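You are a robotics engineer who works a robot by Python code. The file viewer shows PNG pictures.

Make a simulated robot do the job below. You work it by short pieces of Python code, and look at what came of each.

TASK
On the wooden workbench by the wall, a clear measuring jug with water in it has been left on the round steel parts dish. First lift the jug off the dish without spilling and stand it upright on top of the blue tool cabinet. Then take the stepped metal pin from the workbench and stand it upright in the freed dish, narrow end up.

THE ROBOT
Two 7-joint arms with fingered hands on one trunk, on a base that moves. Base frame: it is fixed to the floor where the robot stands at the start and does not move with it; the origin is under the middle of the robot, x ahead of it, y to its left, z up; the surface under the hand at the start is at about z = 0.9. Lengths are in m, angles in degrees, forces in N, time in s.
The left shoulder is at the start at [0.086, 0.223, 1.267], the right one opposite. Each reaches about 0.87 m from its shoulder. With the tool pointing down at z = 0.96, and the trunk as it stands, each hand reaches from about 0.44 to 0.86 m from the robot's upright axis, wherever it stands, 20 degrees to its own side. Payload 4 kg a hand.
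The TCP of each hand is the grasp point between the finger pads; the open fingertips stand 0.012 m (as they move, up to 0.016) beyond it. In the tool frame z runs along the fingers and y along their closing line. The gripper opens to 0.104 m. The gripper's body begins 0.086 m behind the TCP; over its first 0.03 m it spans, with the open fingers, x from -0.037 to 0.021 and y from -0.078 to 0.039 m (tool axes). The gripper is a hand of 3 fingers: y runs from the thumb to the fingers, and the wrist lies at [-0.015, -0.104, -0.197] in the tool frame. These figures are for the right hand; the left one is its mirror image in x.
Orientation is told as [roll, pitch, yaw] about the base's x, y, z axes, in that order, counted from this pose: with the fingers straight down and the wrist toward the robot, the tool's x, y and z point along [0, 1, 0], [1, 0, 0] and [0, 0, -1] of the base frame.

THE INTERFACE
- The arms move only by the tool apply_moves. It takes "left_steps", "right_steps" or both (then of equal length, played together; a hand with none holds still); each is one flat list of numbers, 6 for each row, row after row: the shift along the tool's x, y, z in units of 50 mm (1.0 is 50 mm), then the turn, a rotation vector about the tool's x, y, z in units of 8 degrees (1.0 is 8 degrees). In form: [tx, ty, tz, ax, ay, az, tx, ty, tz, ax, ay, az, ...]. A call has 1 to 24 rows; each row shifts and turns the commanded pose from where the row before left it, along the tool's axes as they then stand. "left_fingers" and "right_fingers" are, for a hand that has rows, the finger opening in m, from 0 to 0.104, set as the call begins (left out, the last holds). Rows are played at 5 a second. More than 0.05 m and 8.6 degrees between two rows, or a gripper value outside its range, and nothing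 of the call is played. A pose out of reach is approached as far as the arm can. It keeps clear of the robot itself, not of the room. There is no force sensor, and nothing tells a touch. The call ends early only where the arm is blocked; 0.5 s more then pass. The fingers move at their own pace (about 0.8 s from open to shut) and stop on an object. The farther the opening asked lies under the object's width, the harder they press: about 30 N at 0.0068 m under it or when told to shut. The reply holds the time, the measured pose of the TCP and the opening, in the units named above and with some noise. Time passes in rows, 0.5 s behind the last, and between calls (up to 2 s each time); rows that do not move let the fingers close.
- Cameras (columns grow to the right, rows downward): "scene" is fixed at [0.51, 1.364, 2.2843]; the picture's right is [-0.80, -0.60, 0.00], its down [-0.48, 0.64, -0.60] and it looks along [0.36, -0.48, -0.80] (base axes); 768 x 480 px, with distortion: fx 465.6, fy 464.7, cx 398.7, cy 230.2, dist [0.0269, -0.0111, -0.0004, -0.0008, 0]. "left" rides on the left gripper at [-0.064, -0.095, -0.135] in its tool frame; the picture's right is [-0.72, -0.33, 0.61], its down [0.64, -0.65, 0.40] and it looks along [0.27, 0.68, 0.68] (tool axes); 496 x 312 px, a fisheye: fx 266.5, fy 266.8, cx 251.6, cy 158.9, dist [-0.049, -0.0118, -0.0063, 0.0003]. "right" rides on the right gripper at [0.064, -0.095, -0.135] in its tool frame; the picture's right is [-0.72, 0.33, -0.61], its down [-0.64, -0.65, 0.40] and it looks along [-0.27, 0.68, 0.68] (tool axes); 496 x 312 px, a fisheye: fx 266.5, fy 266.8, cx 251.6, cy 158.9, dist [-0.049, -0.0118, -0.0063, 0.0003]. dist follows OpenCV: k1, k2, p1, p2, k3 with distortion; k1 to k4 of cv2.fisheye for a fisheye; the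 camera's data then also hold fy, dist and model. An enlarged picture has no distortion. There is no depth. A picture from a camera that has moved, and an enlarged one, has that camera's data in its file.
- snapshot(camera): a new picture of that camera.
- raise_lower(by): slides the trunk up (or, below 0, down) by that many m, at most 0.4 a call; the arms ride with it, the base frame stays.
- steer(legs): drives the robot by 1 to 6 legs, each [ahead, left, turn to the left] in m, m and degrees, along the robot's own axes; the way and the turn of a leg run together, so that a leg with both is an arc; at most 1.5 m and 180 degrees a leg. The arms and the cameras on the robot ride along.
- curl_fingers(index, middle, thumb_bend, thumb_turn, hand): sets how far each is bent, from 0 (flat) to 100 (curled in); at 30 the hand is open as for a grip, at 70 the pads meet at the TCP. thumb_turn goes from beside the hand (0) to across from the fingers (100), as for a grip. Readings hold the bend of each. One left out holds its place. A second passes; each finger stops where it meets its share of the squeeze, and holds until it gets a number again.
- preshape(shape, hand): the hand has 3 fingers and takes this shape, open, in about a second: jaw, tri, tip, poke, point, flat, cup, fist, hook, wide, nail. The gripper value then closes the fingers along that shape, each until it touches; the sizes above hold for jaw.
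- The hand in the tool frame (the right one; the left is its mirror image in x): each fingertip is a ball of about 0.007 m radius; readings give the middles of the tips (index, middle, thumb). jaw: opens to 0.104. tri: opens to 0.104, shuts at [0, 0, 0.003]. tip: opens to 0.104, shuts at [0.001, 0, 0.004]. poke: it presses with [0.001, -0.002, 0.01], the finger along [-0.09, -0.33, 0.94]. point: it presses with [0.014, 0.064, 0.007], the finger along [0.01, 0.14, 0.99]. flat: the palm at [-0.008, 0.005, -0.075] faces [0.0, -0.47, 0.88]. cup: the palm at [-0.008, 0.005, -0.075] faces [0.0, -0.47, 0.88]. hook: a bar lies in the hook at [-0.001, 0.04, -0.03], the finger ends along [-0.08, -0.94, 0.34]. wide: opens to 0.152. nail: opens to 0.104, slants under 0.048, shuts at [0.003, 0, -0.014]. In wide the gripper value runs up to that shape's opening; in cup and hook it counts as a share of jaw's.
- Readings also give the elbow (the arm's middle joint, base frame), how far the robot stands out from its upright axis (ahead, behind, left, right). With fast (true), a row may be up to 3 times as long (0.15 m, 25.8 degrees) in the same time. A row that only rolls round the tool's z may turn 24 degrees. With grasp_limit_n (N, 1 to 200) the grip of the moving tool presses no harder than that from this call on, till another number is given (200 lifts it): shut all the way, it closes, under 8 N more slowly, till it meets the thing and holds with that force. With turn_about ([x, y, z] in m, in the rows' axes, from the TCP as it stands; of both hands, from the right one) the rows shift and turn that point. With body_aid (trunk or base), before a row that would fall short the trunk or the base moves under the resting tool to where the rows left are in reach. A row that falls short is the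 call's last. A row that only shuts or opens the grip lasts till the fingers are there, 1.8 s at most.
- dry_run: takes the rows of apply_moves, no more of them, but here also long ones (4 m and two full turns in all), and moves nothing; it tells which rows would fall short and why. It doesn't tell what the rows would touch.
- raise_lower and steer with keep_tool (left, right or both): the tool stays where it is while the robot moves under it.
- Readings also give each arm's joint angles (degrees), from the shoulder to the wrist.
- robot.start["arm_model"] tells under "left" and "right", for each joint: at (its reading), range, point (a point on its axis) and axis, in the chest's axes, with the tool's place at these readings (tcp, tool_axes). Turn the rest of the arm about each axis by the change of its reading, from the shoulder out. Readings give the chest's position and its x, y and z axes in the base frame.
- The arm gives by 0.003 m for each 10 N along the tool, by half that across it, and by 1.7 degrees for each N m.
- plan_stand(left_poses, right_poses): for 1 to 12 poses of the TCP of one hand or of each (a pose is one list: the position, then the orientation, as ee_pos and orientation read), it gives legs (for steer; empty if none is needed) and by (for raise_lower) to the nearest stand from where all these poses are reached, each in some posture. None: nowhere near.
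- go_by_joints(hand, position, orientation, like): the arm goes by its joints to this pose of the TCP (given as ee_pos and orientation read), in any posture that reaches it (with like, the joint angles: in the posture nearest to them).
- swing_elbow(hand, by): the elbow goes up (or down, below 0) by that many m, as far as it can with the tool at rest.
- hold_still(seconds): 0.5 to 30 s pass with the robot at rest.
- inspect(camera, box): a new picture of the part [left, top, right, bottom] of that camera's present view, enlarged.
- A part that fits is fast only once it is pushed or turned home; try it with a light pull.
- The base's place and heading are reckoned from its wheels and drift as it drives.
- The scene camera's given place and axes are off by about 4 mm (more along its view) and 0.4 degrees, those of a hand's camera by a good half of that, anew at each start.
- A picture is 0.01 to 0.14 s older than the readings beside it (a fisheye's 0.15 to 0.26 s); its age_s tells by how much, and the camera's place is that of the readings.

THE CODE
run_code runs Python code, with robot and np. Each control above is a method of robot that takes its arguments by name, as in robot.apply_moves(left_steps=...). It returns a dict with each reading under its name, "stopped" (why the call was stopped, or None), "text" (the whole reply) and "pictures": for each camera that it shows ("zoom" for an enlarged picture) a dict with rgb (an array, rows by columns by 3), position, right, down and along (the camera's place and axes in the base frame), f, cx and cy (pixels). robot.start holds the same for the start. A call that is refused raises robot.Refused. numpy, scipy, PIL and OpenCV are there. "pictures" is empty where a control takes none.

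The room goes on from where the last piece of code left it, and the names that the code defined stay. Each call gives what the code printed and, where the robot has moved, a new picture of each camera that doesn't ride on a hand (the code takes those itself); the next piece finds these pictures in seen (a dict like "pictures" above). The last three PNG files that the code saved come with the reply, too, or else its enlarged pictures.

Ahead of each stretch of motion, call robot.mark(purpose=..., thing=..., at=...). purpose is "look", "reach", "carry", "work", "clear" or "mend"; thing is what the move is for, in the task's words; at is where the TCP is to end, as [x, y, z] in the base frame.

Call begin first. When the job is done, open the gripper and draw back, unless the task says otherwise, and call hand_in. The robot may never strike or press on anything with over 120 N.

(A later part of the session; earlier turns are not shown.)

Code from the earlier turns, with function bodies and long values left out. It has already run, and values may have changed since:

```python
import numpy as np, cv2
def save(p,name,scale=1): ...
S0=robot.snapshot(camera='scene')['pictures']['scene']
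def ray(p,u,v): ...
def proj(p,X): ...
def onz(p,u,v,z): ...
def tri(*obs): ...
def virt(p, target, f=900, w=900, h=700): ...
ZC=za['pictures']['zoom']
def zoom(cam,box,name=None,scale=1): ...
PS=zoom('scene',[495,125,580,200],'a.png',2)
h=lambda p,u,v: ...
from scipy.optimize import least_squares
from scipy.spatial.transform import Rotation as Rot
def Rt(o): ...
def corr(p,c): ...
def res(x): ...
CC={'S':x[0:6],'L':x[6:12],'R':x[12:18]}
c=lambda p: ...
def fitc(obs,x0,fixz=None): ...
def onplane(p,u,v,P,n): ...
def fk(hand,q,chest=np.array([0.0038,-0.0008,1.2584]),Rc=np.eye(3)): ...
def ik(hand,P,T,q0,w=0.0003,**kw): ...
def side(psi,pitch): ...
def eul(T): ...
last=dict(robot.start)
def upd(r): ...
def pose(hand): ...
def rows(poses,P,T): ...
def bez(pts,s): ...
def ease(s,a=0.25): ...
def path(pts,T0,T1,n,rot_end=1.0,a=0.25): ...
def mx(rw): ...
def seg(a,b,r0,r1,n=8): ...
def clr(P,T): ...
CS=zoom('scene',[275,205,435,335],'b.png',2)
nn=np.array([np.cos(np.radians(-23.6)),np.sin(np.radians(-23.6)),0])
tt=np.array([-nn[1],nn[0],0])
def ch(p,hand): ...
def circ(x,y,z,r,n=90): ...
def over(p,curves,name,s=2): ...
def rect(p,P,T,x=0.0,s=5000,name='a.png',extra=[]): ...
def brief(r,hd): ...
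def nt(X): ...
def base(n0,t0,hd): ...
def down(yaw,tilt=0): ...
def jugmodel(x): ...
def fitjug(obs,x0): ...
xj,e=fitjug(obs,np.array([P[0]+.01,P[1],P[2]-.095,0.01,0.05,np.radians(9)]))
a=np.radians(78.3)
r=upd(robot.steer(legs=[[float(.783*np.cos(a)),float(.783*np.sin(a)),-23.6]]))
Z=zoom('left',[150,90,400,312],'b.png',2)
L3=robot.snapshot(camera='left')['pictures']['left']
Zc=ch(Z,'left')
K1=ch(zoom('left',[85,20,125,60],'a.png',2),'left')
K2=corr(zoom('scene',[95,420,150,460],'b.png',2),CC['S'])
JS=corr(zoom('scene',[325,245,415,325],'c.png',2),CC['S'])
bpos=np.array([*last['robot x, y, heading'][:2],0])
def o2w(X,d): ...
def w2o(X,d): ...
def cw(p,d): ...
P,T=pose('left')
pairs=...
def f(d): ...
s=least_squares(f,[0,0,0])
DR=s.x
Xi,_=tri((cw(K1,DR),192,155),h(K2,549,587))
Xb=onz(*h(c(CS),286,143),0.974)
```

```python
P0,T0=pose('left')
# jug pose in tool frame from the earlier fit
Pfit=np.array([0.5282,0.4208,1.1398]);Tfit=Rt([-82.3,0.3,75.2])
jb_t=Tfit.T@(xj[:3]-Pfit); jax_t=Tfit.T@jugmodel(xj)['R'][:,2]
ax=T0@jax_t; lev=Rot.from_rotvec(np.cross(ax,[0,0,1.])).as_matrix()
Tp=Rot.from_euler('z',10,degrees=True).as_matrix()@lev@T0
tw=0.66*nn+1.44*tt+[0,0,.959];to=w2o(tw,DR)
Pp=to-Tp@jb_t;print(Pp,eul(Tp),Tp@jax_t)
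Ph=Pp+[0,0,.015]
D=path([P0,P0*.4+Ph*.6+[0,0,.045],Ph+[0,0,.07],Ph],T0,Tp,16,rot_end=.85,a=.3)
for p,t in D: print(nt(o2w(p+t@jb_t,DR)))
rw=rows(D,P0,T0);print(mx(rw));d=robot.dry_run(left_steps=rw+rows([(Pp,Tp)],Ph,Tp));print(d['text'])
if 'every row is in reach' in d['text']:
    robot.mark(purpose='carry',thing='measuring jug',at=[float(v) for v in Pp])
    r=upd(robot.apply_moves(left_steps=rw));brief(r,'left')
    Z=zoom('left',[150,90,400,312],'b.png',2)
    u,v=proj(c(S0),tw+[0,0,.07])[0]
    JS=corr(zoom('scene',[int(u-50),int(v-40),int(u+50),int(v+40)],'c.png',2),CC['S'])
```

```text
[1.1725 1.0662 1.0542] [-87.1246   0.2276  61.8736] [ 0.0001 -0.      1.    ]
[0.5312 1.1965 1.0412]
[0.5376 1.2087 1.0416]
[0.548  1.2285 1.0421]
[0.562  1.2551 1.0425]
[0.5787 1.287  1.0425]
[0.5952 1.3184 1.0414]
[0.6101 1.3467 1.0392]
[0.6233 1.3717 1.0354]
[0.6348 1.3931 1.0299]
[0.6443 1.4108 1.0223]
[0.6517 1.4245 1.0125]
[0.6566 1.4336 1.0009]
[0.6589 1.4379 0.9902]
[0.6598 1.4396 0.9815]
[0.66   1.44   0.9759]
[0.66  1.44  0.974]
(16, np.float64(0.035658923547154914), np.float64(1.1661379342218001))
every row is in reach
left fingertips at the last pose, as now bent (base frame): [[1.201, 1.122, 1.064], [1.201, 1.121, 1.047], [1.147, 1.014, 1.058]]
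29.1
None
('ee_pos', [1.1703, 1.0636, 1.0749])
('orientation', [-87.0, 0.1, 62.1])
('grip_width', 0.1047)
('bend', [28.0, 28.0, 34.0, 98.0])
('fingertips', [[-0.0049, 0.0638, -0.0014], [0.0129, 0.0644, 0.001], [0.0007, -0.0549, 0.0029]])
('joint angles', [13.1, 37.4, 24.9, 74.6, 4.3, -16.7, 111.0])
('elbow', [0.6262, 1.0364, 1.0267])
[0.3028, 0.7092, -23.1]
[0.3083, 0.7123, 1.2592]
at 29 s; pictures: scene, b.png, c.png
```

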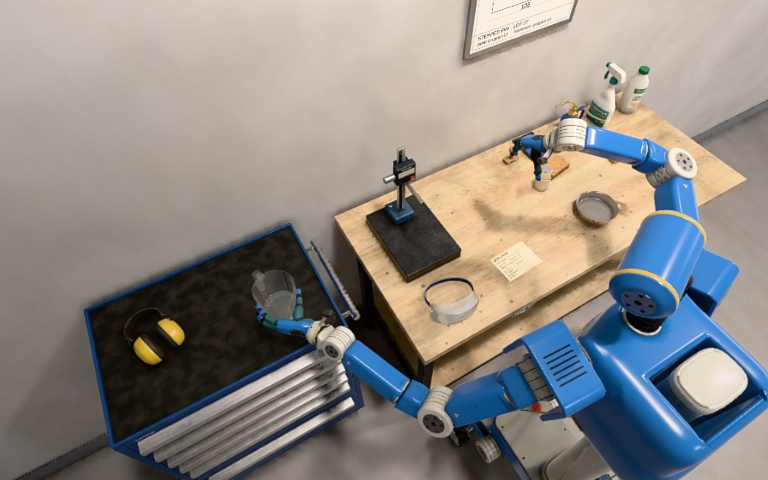

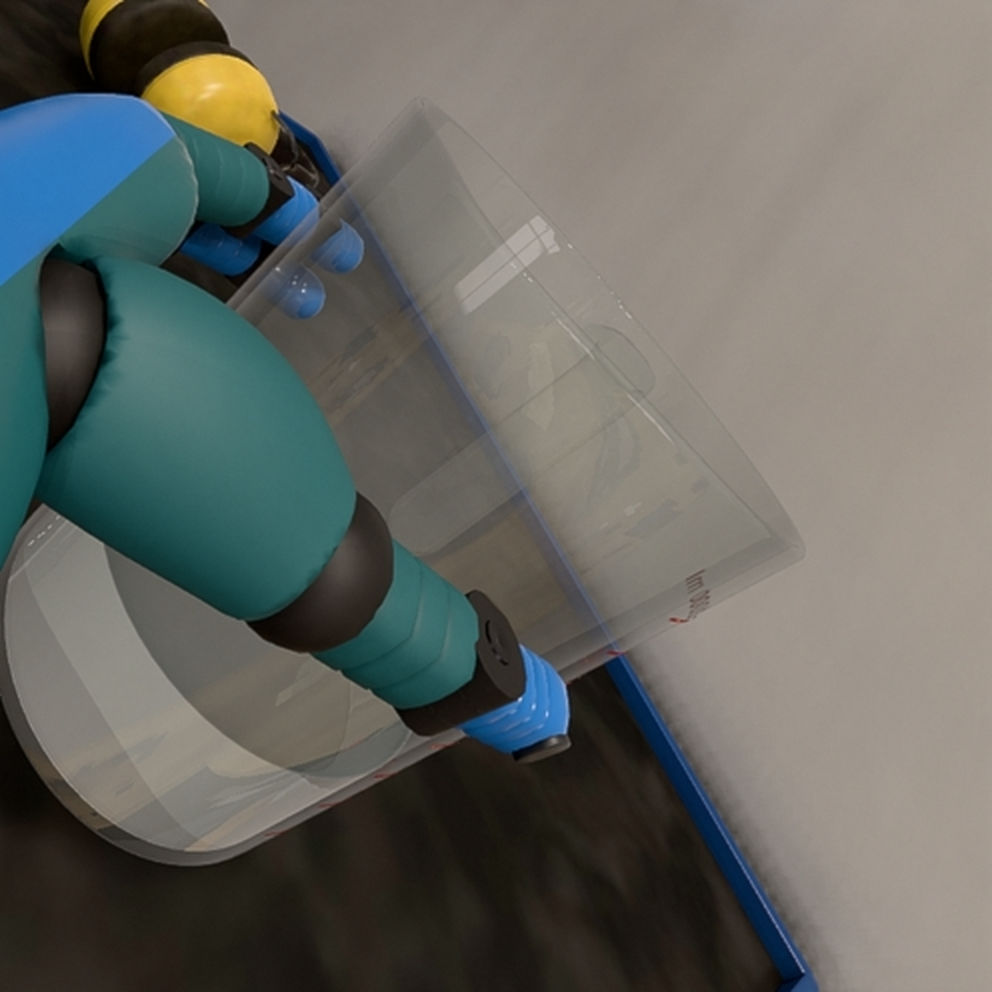

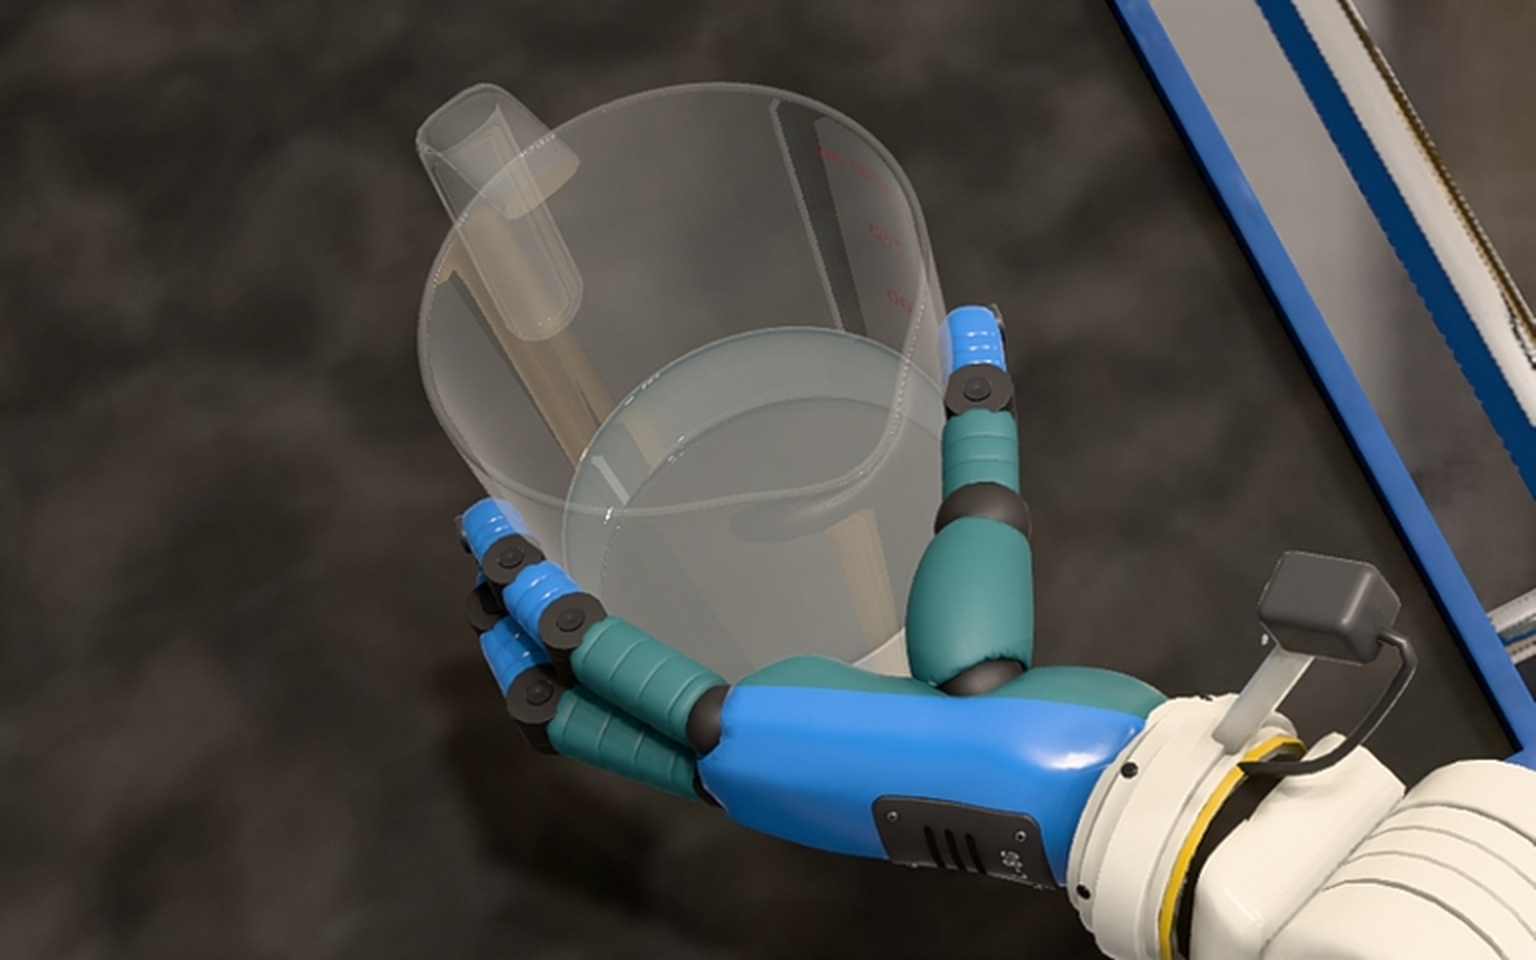

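```python
Zc=cw(ch(Z,'left'),DR)
print('inner corner',tri(h(Zc,804,973),h(c(CS),286,143)))
obs=[('rim',JS,*q) for q in [(720,82),(600,108),(480,185),(417,330),(450,435),(540,500),(620,514),(850,115),(915,200)]]+[('tip',JS,546,310),('a1',JS,510,217),('a2',JS,578,163)]
obs+=[('rim',Zc,*q) for q in [(420,97),(806,552),(620,305),(750,460)]]+[('bot',Zc,*q) for q in [(190,866),(90,828),(10,720)]]+[('ac',Zc,612,360)]
P,T=pose('left');Pw=o2w(P,DR)
xj2,e=fitjug(obs,np.array([Pw[0]+.005,Pw[1],Pw[2]-.095,0.01,0.05,np.radians(-5)]));print(xj2[:3],np.degrees(xj2[3:]),e)
print('tilt in tool axes',T.T@np.degrees(np.r_[xj2[3:5],0]),'bottom rel',xj2[:3]-Pw, nt(xj2[:3]))
```

```text
inner corner (array([1.4116, 0.8036, 0.9735]), [0.0003, 0.0003])
[1.1787 1.0568 0.9774] [ 0.3443  2.2883 -4.909 ] [ 0.8  0.9  0.9  1.1  0.6  0.2  0.1  0.2  1.  -1.8 -0.7 -0.9  0.1  0.9 -0.2 -0.1 -1.1  0.3  1.2  4.3  0.3  0.2  2.5  1.5  0.9 -0.5  5.1 -1.2]
tilt in tool axes [ 0.0363  2.1835 -0.7656] bottom rel [ 0.014   0.0037 -0.0975] [0.657  1.4403 0.9774]
at 29 s; pictures: none, as the robot has not moved
```

```python
P0,T0=pose('left')
hz=np.array([T0[0,2],T0[1,2],0])
E=[(P0+[0,0,-d]-hz*b,T0) for d,b in [(.003,0),(.008,0),(.013,0),(.0165,.0005),(.019,.0015),(.0205,.002)]]
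r=upd(robot.apply_moves(left_steps=rows(E,P0,T0)));brief(r,'left')
Z=zoom('left',[150,90,400,312],'b.png',2)
JS=corr(zoom('scene',[int(u-50),int(v-40),int(u+50),int(v+40)],'c.png',2),CC['S']) if False else corr(zoom('scene',[230,260,330,340],'c.png',2),CC['S'])
```

```text
31.1
None
('ee_pos', [1.1679, 1.0639, 1.0543])
('orientation', [-87.1, 0.0, 62.1])
('grip_width', 0.1046)
('bend', [28.0, 28.0, 34.0, 98.0])
('fingertips', [[-0.0049, 0.0638, -0.0014], [0.0112, 0.0641, 0.0015], [-0.0006, -0.0551, 0.0035]])
('joint angles', [13.2, 35.8, 25.3, 72.0, 3.5, -13.3, 110.2])
('elbow', [0.6231, 1.0305, 1.0222])
[0.3028, 0.7092, -23.0]
[0.3072, 0.7112, 1.2595]
at 31 s; pictures: scene, b.png, c.png
```

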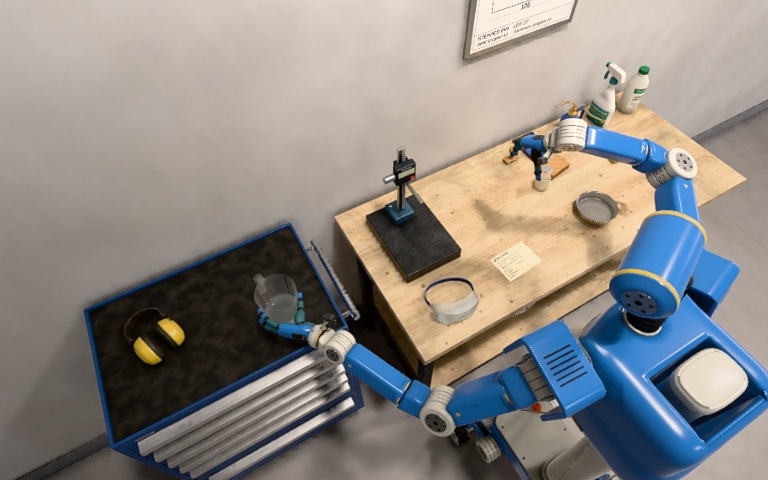

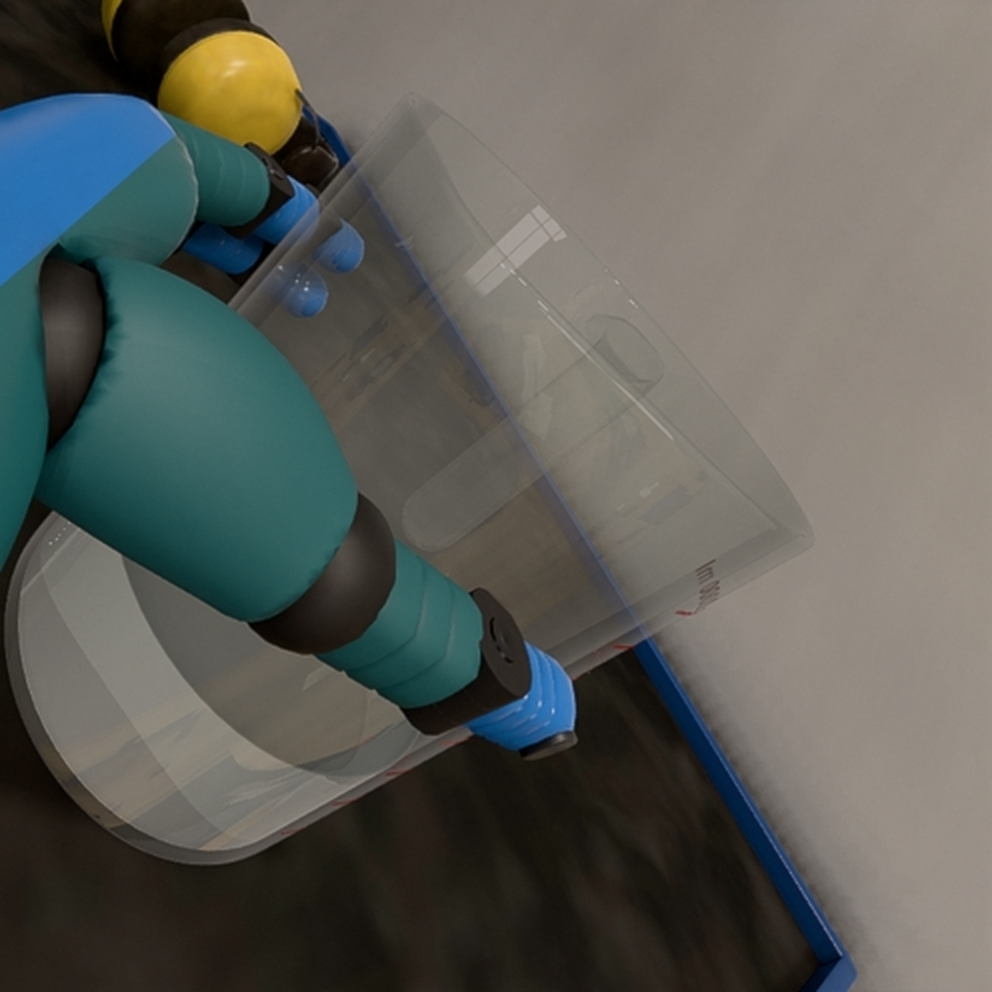

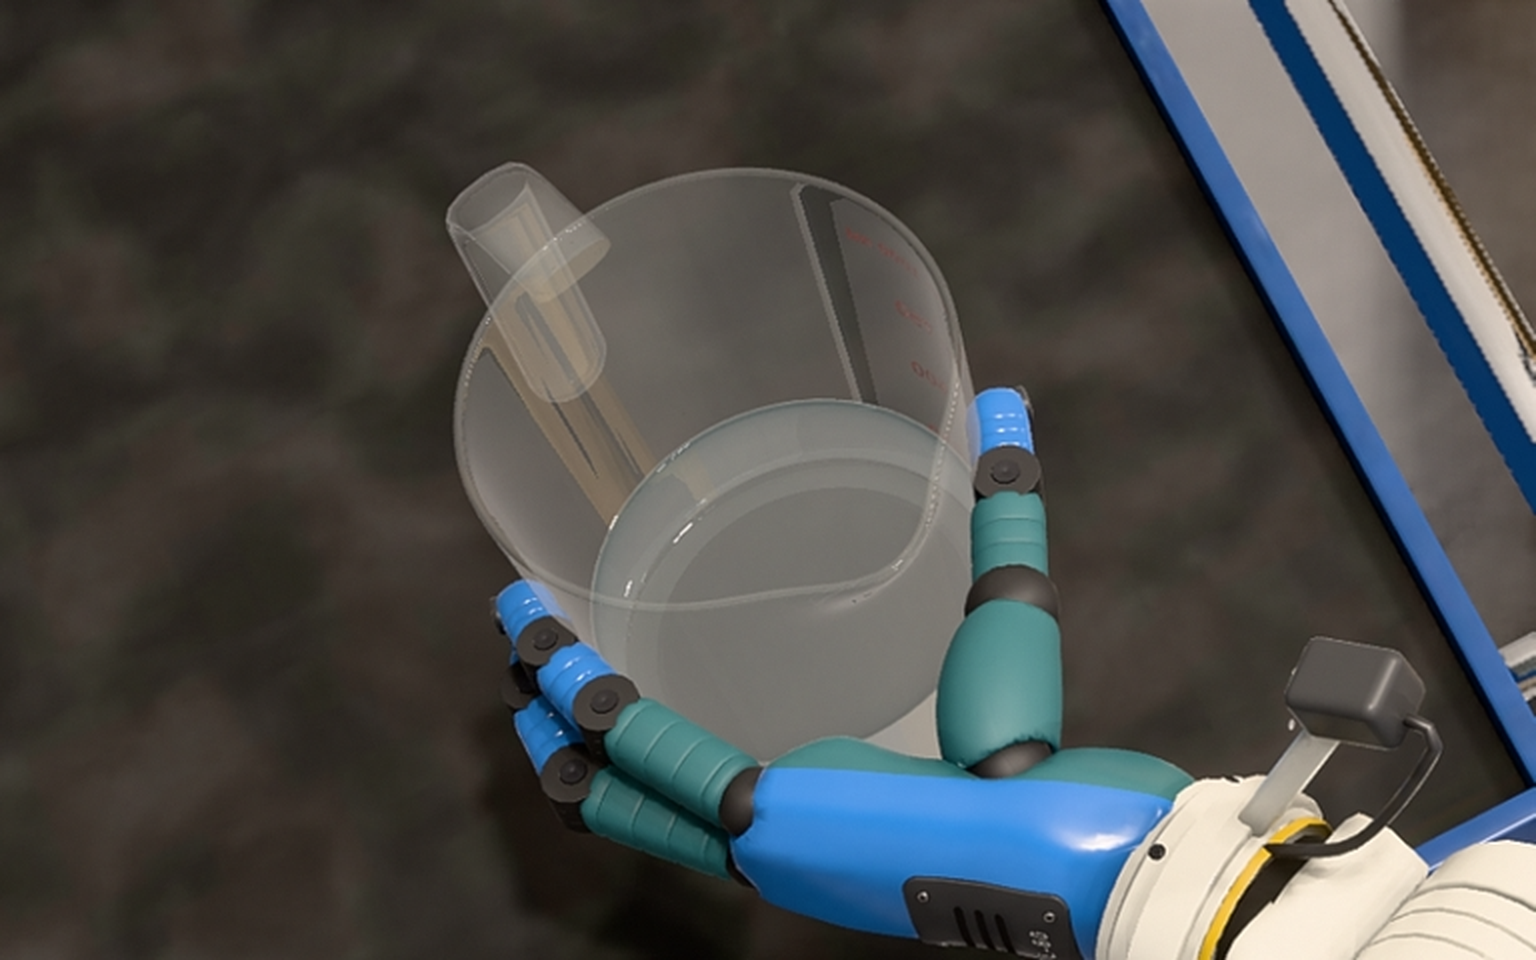

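```python
P0,T0=pose('left')
hz=np.array([T0[0,2],T0[1,2],0])
Pe=P0-0.17*hz+[0,0,.04]
robot.mark(purpose='clear',thing='measuring jug',at=[float(v) for v in Pe])
W=[(P0,T0)]*3+path([P0,P0-.09*hz,Pe],T0,T0,9,a=.35)
rw=rows(W,P0,T0);d=robot.dry_run(left_steps=rw);print(d['text'])
r=upd(robot.apply_moves(left_steps=rw,left_fingers=0.145));brief(r,'left');brief(r,'right')
save(robot.snapshot(camera='left')['pictures']['left'],'a.png',2)
R4=robot.snapshot(camera='right')['pictures']['right'];save(R4,'b.png',2)
JS2=corr(zoom('scene',[230,260,330,340],'c.png',2),CC['S'])
```

```text
every row is in reach
left fingertips at the last pose, as now bent (base frame): [[1.049, 1.202, 1.099], [1.05, 1.201, 1.082], [0.996, 1.095, 1.093]]
35.3
None
('ee_pos', [1.0198, 1.1443, 1.0956])
('orientation', [-87.1, -0.1, 62.1])
('grip_width', 0.1461)
('bend', [17.0, 18.0, 0.0, 100.0])
('fingertips', [[-0.0059, 0.0787, -0.0123], [0.0112, 0.0787, -0.0105], [-0.0001, -0.0802, -0.0117]])
('joint angles', [-18.2, 41.0, 34.5, 99.8, 16.3, -17.9, 116.6])
('elbow', [0.4757, 1.122, 1.0401])
[0.3028, 0.7093, -23.0]
[0.3058, 0.711, 1.26]
35.3
None
('ee_pos', [0.8019, 0.3277, 1.2421])
('orientation', [-0.2, 0.1, -23.2])
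('grip_width', 0.1035)
('bend', [30.0, 30.0, 30.0, 97.0])
('fingertips', [[0.0059, 0.0577, 0.0027], [-0.0109, 0.0588, 0.0041], [-0.0001, -0.0594, 0.0027]])
('joint angles', [83.4, 62.0, -51.5, 102.5, -109.2, 89.4, -124.0])
('elbow', [0.4444, 0.19, 1.3309])
[0.3028, 0.7093, -23.0]
[0.3058, 0.711, 1.26]
at 35 s; pictures: scene, a.png, b.png, c.png
```

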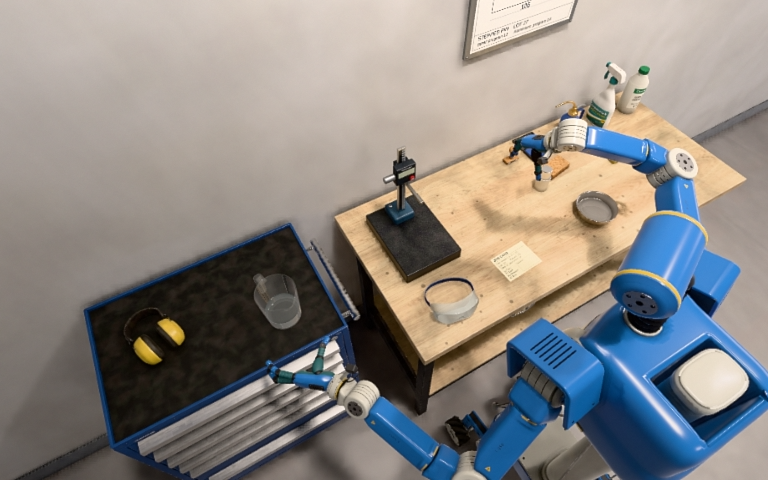

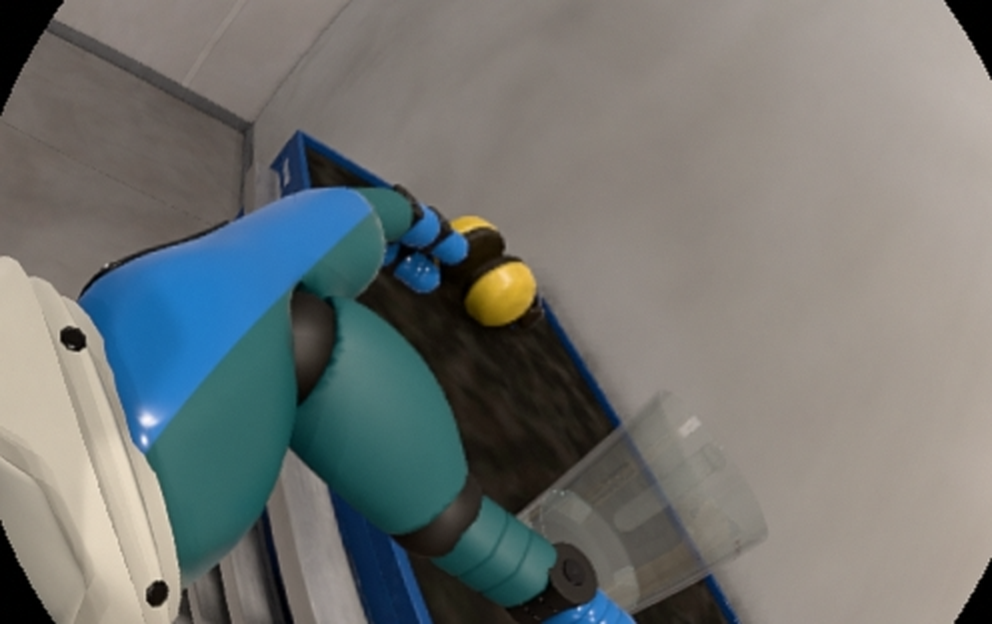

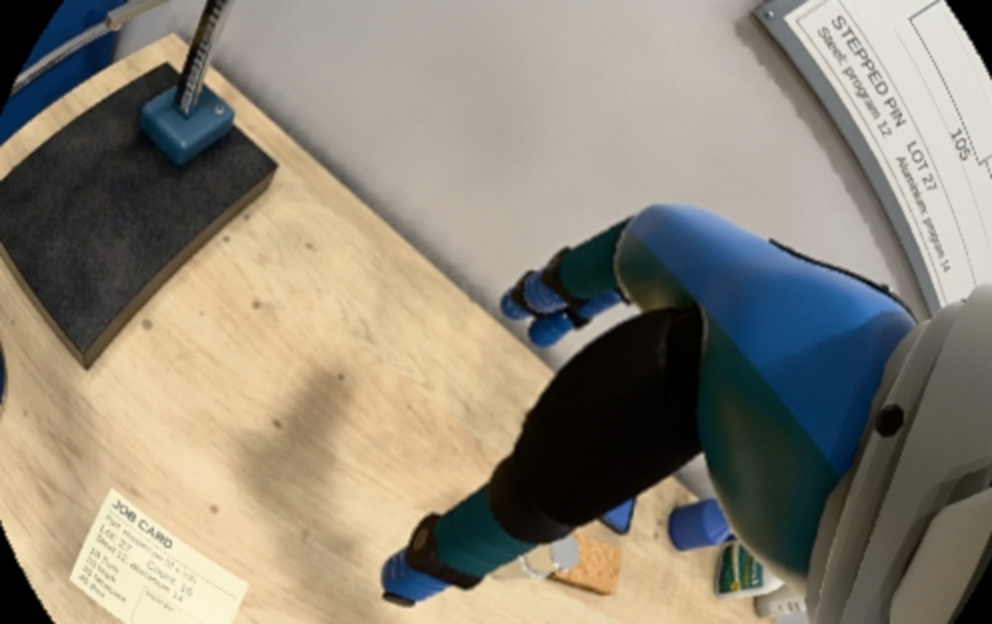

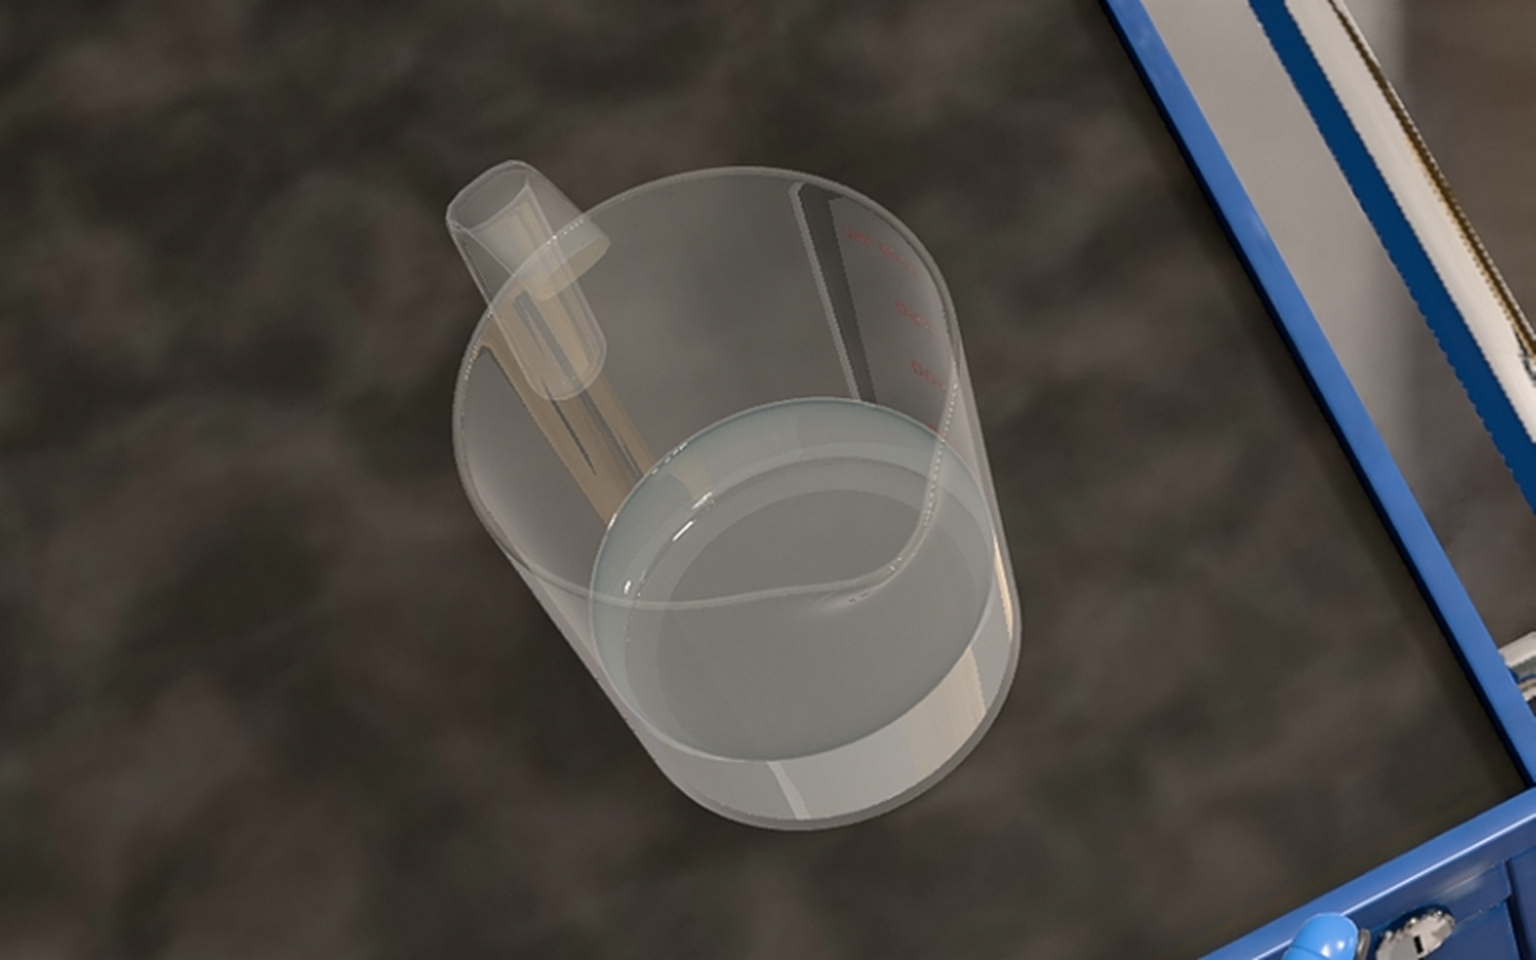

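```python
Ra=ch(zoom('right',[245,235,325,305],'a.png',2),'right')
Rb_=ch(zoom('right',[30,130,200,300],'b.png',2),'right')
Sb=corr(zoom('scene',[440,170,550,285],'c.png',2),CC['S'])
print(tri((cw(ch(R4,'right'),DR),282,274),h(c(PS),890,561)))
```

```text
(array([ 0.8303, -0.0979,  0.8594]), [0.0008, 0.0008])
at 35 s; pictures: a.png, b.png, c.png
```

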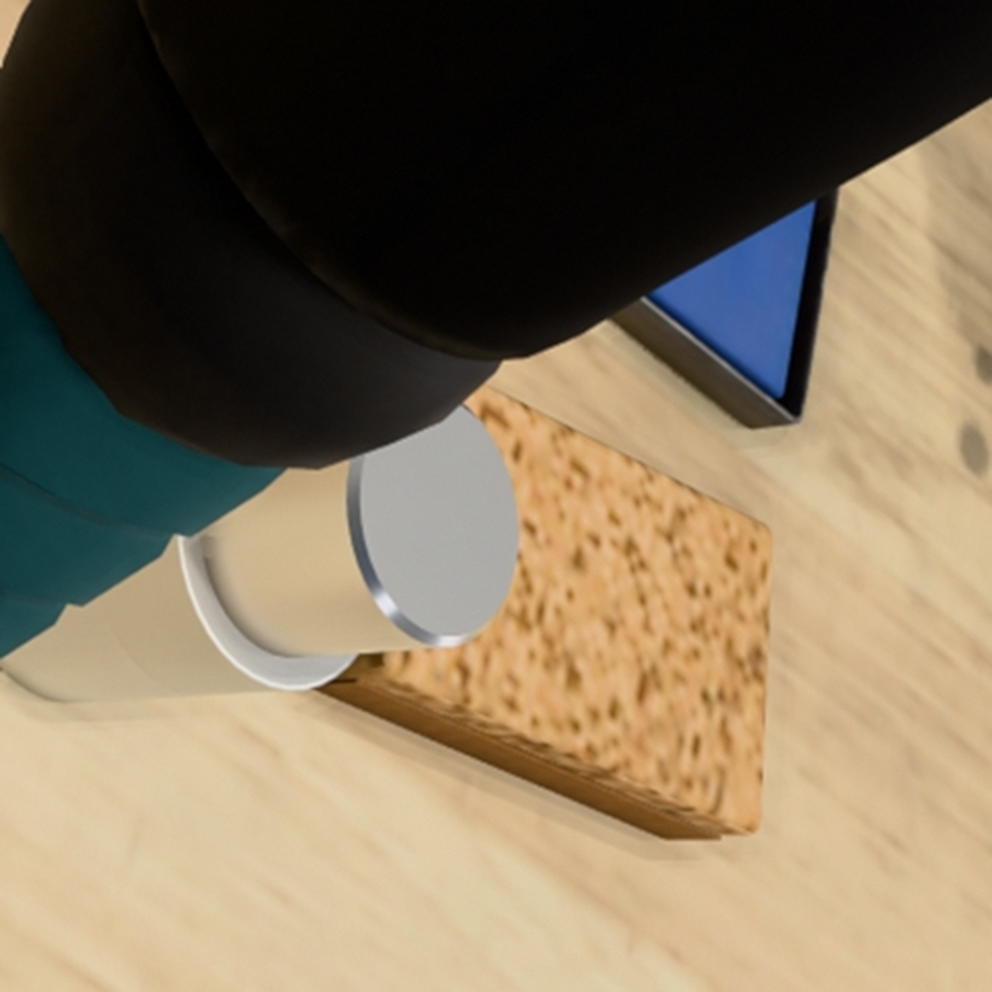

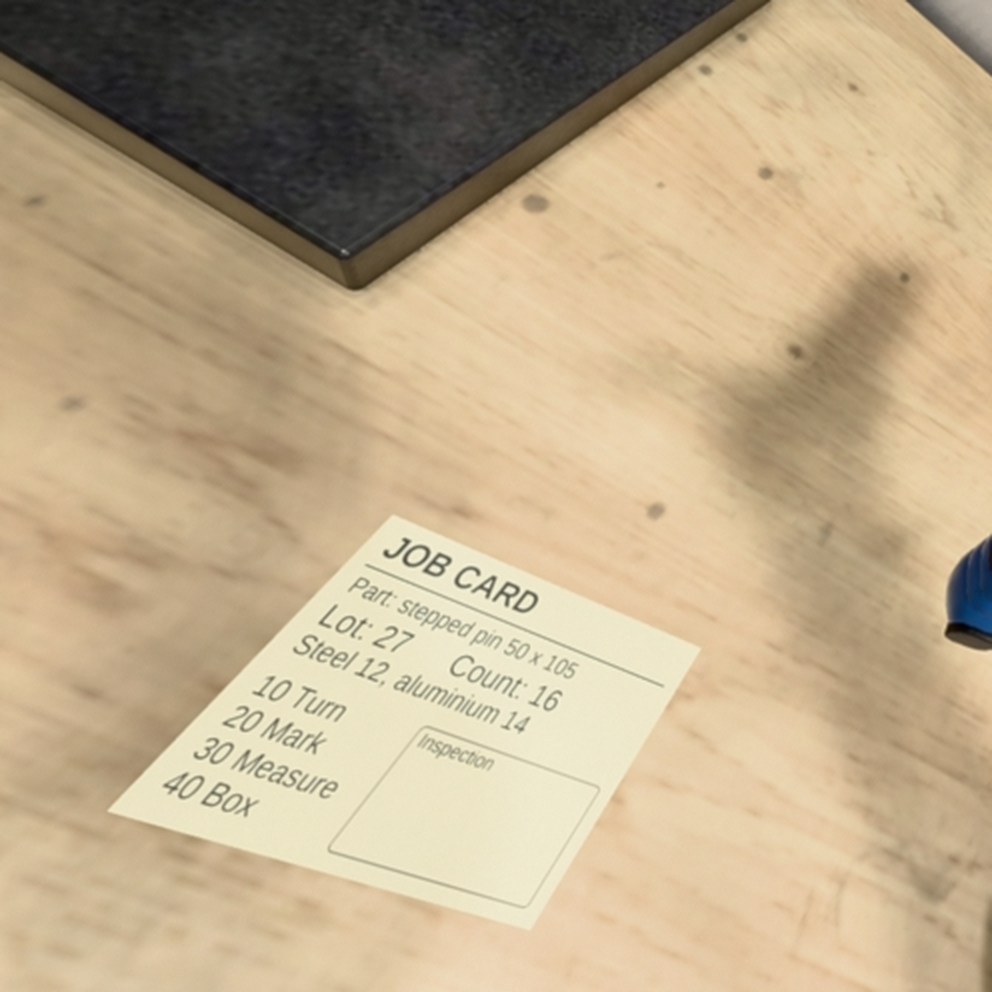

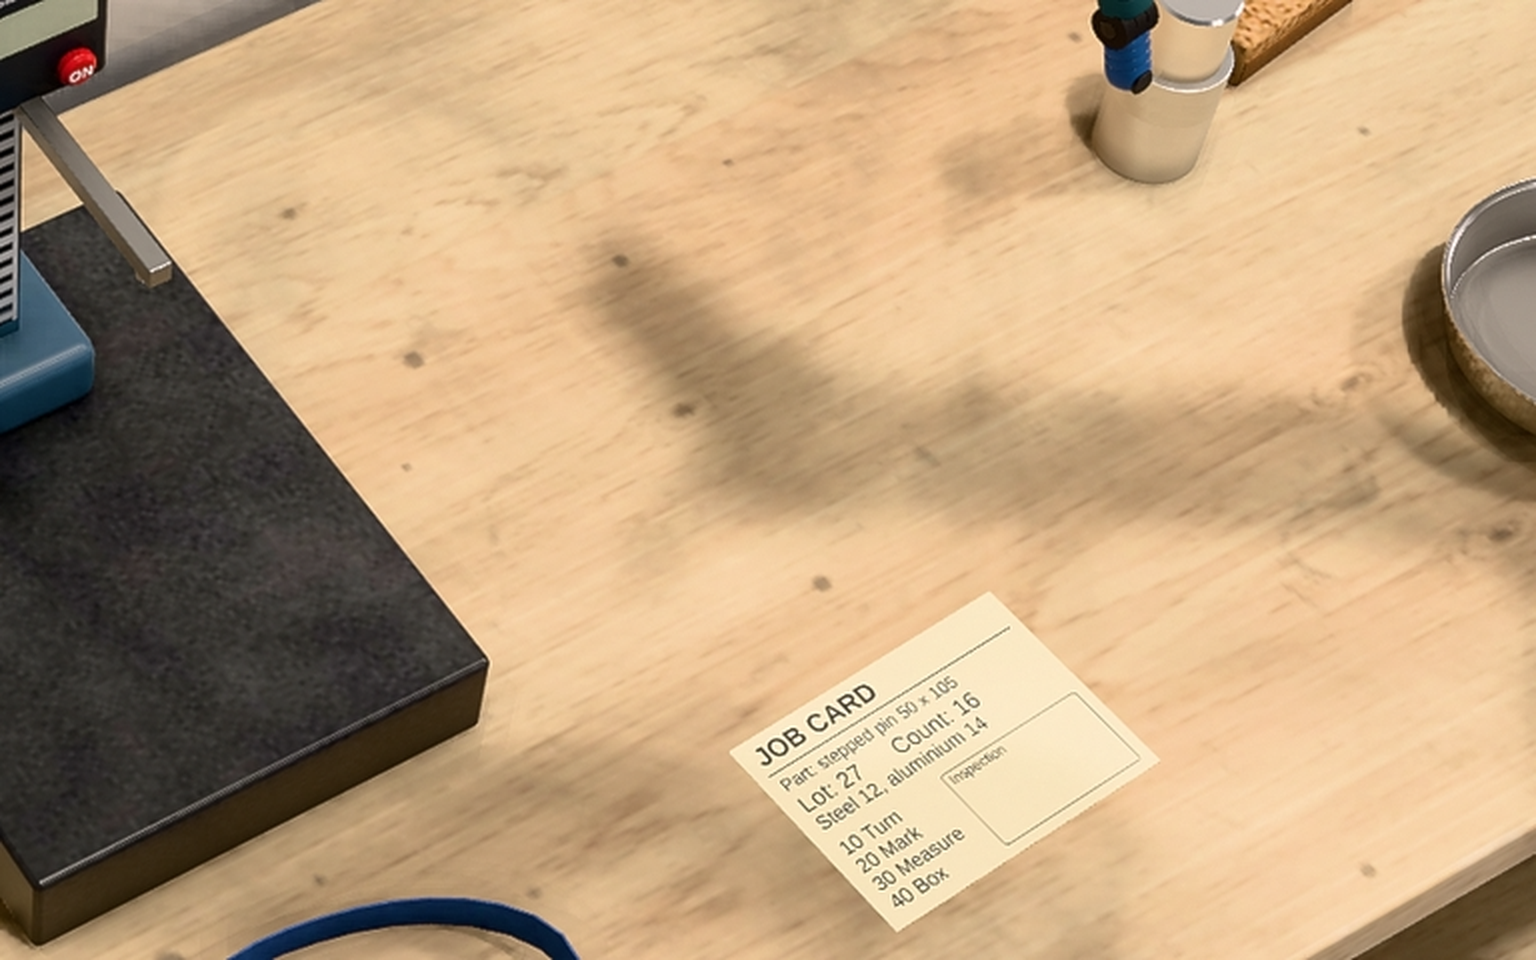

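```python
prs=[((392,514),(729,752)),((701,649),(989,591)),((529,930),(1159,761)),((108,811),(897,933)),((656,510),(822,583)),((796,351),(683,410)),((904,277),(620,260)),((765,173),(413,359))]
Wp=[onz(*h(Sb,*b),.9) for a,b in prs]+[np.array([.8429,-.2392,.9]),np.array([.7977,.0512,1.005])]
Op=[onz(*h(Rb_,*a),.9) for a,b in prs]+[onz(*h(Ra,973,448),.9),onz(*h(Ra,438,515),1.005)]
for a_,b_ in zip(Wp,Op):print(a_,b_,a_-b_)
s=least_squares(lambda d:np.concatenate([(o2w(o,d)-w)[:2] for o,w in zip(Op,Wp)]),[0,0,0]);DR2=s.x;print(DR2,DR,(s.fun*1000).round(1))
PIN=w2o([.798,.0512,.9],DR2);DISH=w2o([.580,.050,.91],DR2);print(PIN,DISH,w2o([.798,.0512,.9],DR))
P0,T0=pose('right')
for yaw in (-40,-55,-70):
    Tq=down(yaw);G=np.array([PIN[0],PIN[1],.986]);Q=np.array([DISH[0],DISH[1],.996])
    pa=path([P0,[G[0],G[1],1.2],G+[0,0,.09]],T0,Tq,10)+path([G+[0,0,.09],G],Tq,Tq,3)+path([G,G+[0,0,.1],Q+[0,0,.1],Q],Tq,Tq,10)
    print(yaw,robot.dry_run(right_steps=rows(pa,P0,T0))['text'])
```

```text
[0.784  0.4648 0.9   ] [0.7832 0.4684 0.9   ] [ 0.0008 -0.0035  0.    ]
[0.7353 0.3254 0.9   ] [0.7333 0.3286 0.9   ] [ 0.002  -0.0032 -0.    ]
[0.6366 0.3609 0.9   ] [0.6348 0.364  0.9   ] [ 0.0018 -0.0032 -0.    ]
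[0.6848 0.5002 0.9   ] [0.6841 0.5027 0.9   ] [ 0.0006 -0.0026  0.    ]
[0.7956 0.3649 0.9   ] [0.7947 0.3682 0.9   ] [ 0.0009 -0.0033 -0.    ]
[0.8926 0.3187 0.9   ] [0.8912 0.3213 0.9   ] [ 0.0014 -0.0027  0.    ]
[0.9607 0.2601 0.9   ] [0.9588 0.2635 0.9   ] [ 0.0019 -0.0034 -0.    ]
[1.0059 0.3664 0.9   ] [1.0038 0.3696 0.9   ] [ 0.0021 -0.0032 -0.    ]
[ 0.8429 -0.2392  0.9   ] [ 0.8409 -0.2401  0.9   ] [0.002  0.0009 0.    ]
[0.7977 0.0512 1.005 ] [0.7955 0.0548 1.005 ] [ 0.0022 -0.0036  0.    ]
[ 0.001  -0.0035  0.0014] [-0.0014 -0.0208  0.0118] [ 0.5  0.7 -0.5  0.3 -0.3  0.1  0.6 -0.4  0.6  0.5  0.1  0.  -0.3  0.8 -0.6  0.7  0.3 -3.6 -0.3  0.8]
[0.7961 0.054  0.9   ] [0.5781 0.0531 0.91  ] [0.7918 0.0662 0.9   ]
-40 every row is in reach
right fingertips at the last pose, as now bent (base frame): [[0.626, 0.02, 0.994], [0.616, 0.007, 0.993], [0.533, 0.091, 0.995]]
-55 every row is in reach
right fingertips at the last pose, as now bent (base frame): [[0.616, 0.009, 0.994], [0.603, -0.002, 0.993], [0.544, 0.101, 0.995]]
-70 every row is in reach
right fingertips at the last pose, as now bent (base frame): [[0.603, 0.001, 0.994], [0.588, -0.006, 0.993], [0.558, 0.108, 0.995]]
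at 35 s; pictures: scene
```

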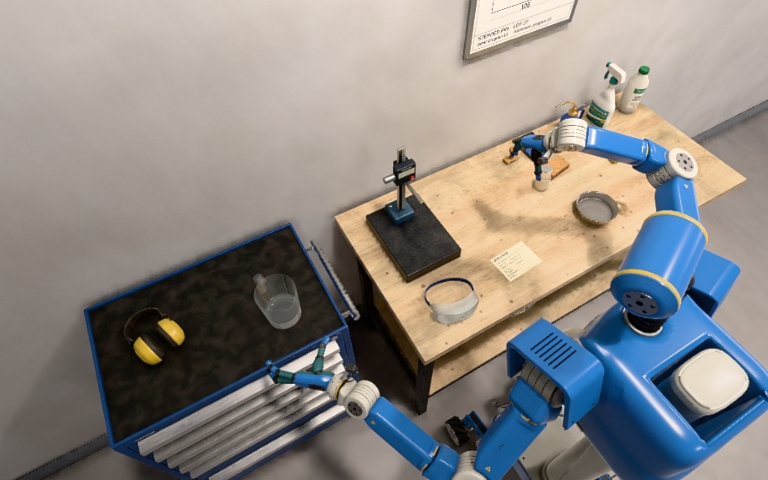

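```python
P0,T0=pose('right');Tq=down(-52)
G=np.array([PIN[0],PIN[1],.985])+0.002*Tq[:,0]
robot.mark(purpose='reach',thing='stepped metal pin',at=[float(v) for v in G])
pa=path([P0,[G[0],G[1]+.08,1.2],G+[0,0,.17],G+[0,0,.1],G],T0,Tq,17,rot_end=.7,a=.3)
for p,_ in pa[-7:]:print(p-G)
rw=rows(pa,P0,T0);print(mx(rw));d=robot.dry_run(right_steps=rw);print(d['text'])
if 'every row is in reach' in d['text']:
    r=upd(robot.apply_moves(right_steps=rw,right_fingers=0.08));brief(r,'right')
    R5=ch(zoom('right',[150,110,370,312],'a.png',2),'right')
    S5=corr(zoom('scene',[505,140,590,205],'b.png',2),CC['S'])
```

```text
[0.     0.0075 0.1014]
[0.     0.0027 0.075 ]
[0.     0.0007 0.0497]
[0.     0.0001 0.0287]
[0.    0.    0.013]
[0.     0.     0.0033]
[0. 0. 0.]
(17, np.float64(0.043249465658180865), np.float64(3.4575059082382498))
every row is in reach
right fingertips at the last pose, as now bent (base frame): [[0.838, 0.013, 0.983], [0.825, 0.002, 0.982], [0.761, 0.101, 0.984]]
39.9
None
('ee_pos', [0.798, 0.0555, 0.9855])
('orientation', [-0.1, 0.1, -51.9])
('grip_width', 0.0815)
('bend', [39.0, 39.0, 38.0, 98.0])
('fingertips', [[0.006, 0.0469, 0.0041], [-0.0108, 0.0473, 0.004], [-0.0004, -0.0476, 0.0025]])
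('joint angles', [59.8, 62.6, -61.2, 72.2, -127.1, 61.0, -120.5])
('elbow', [0.4054, 0.1701, 1.2288])
[0.3028, 0.7092, -23.1]
[0.3052, 0.7109, 1.259]
at 40 s; pictures: scene, a.png, b.png
```

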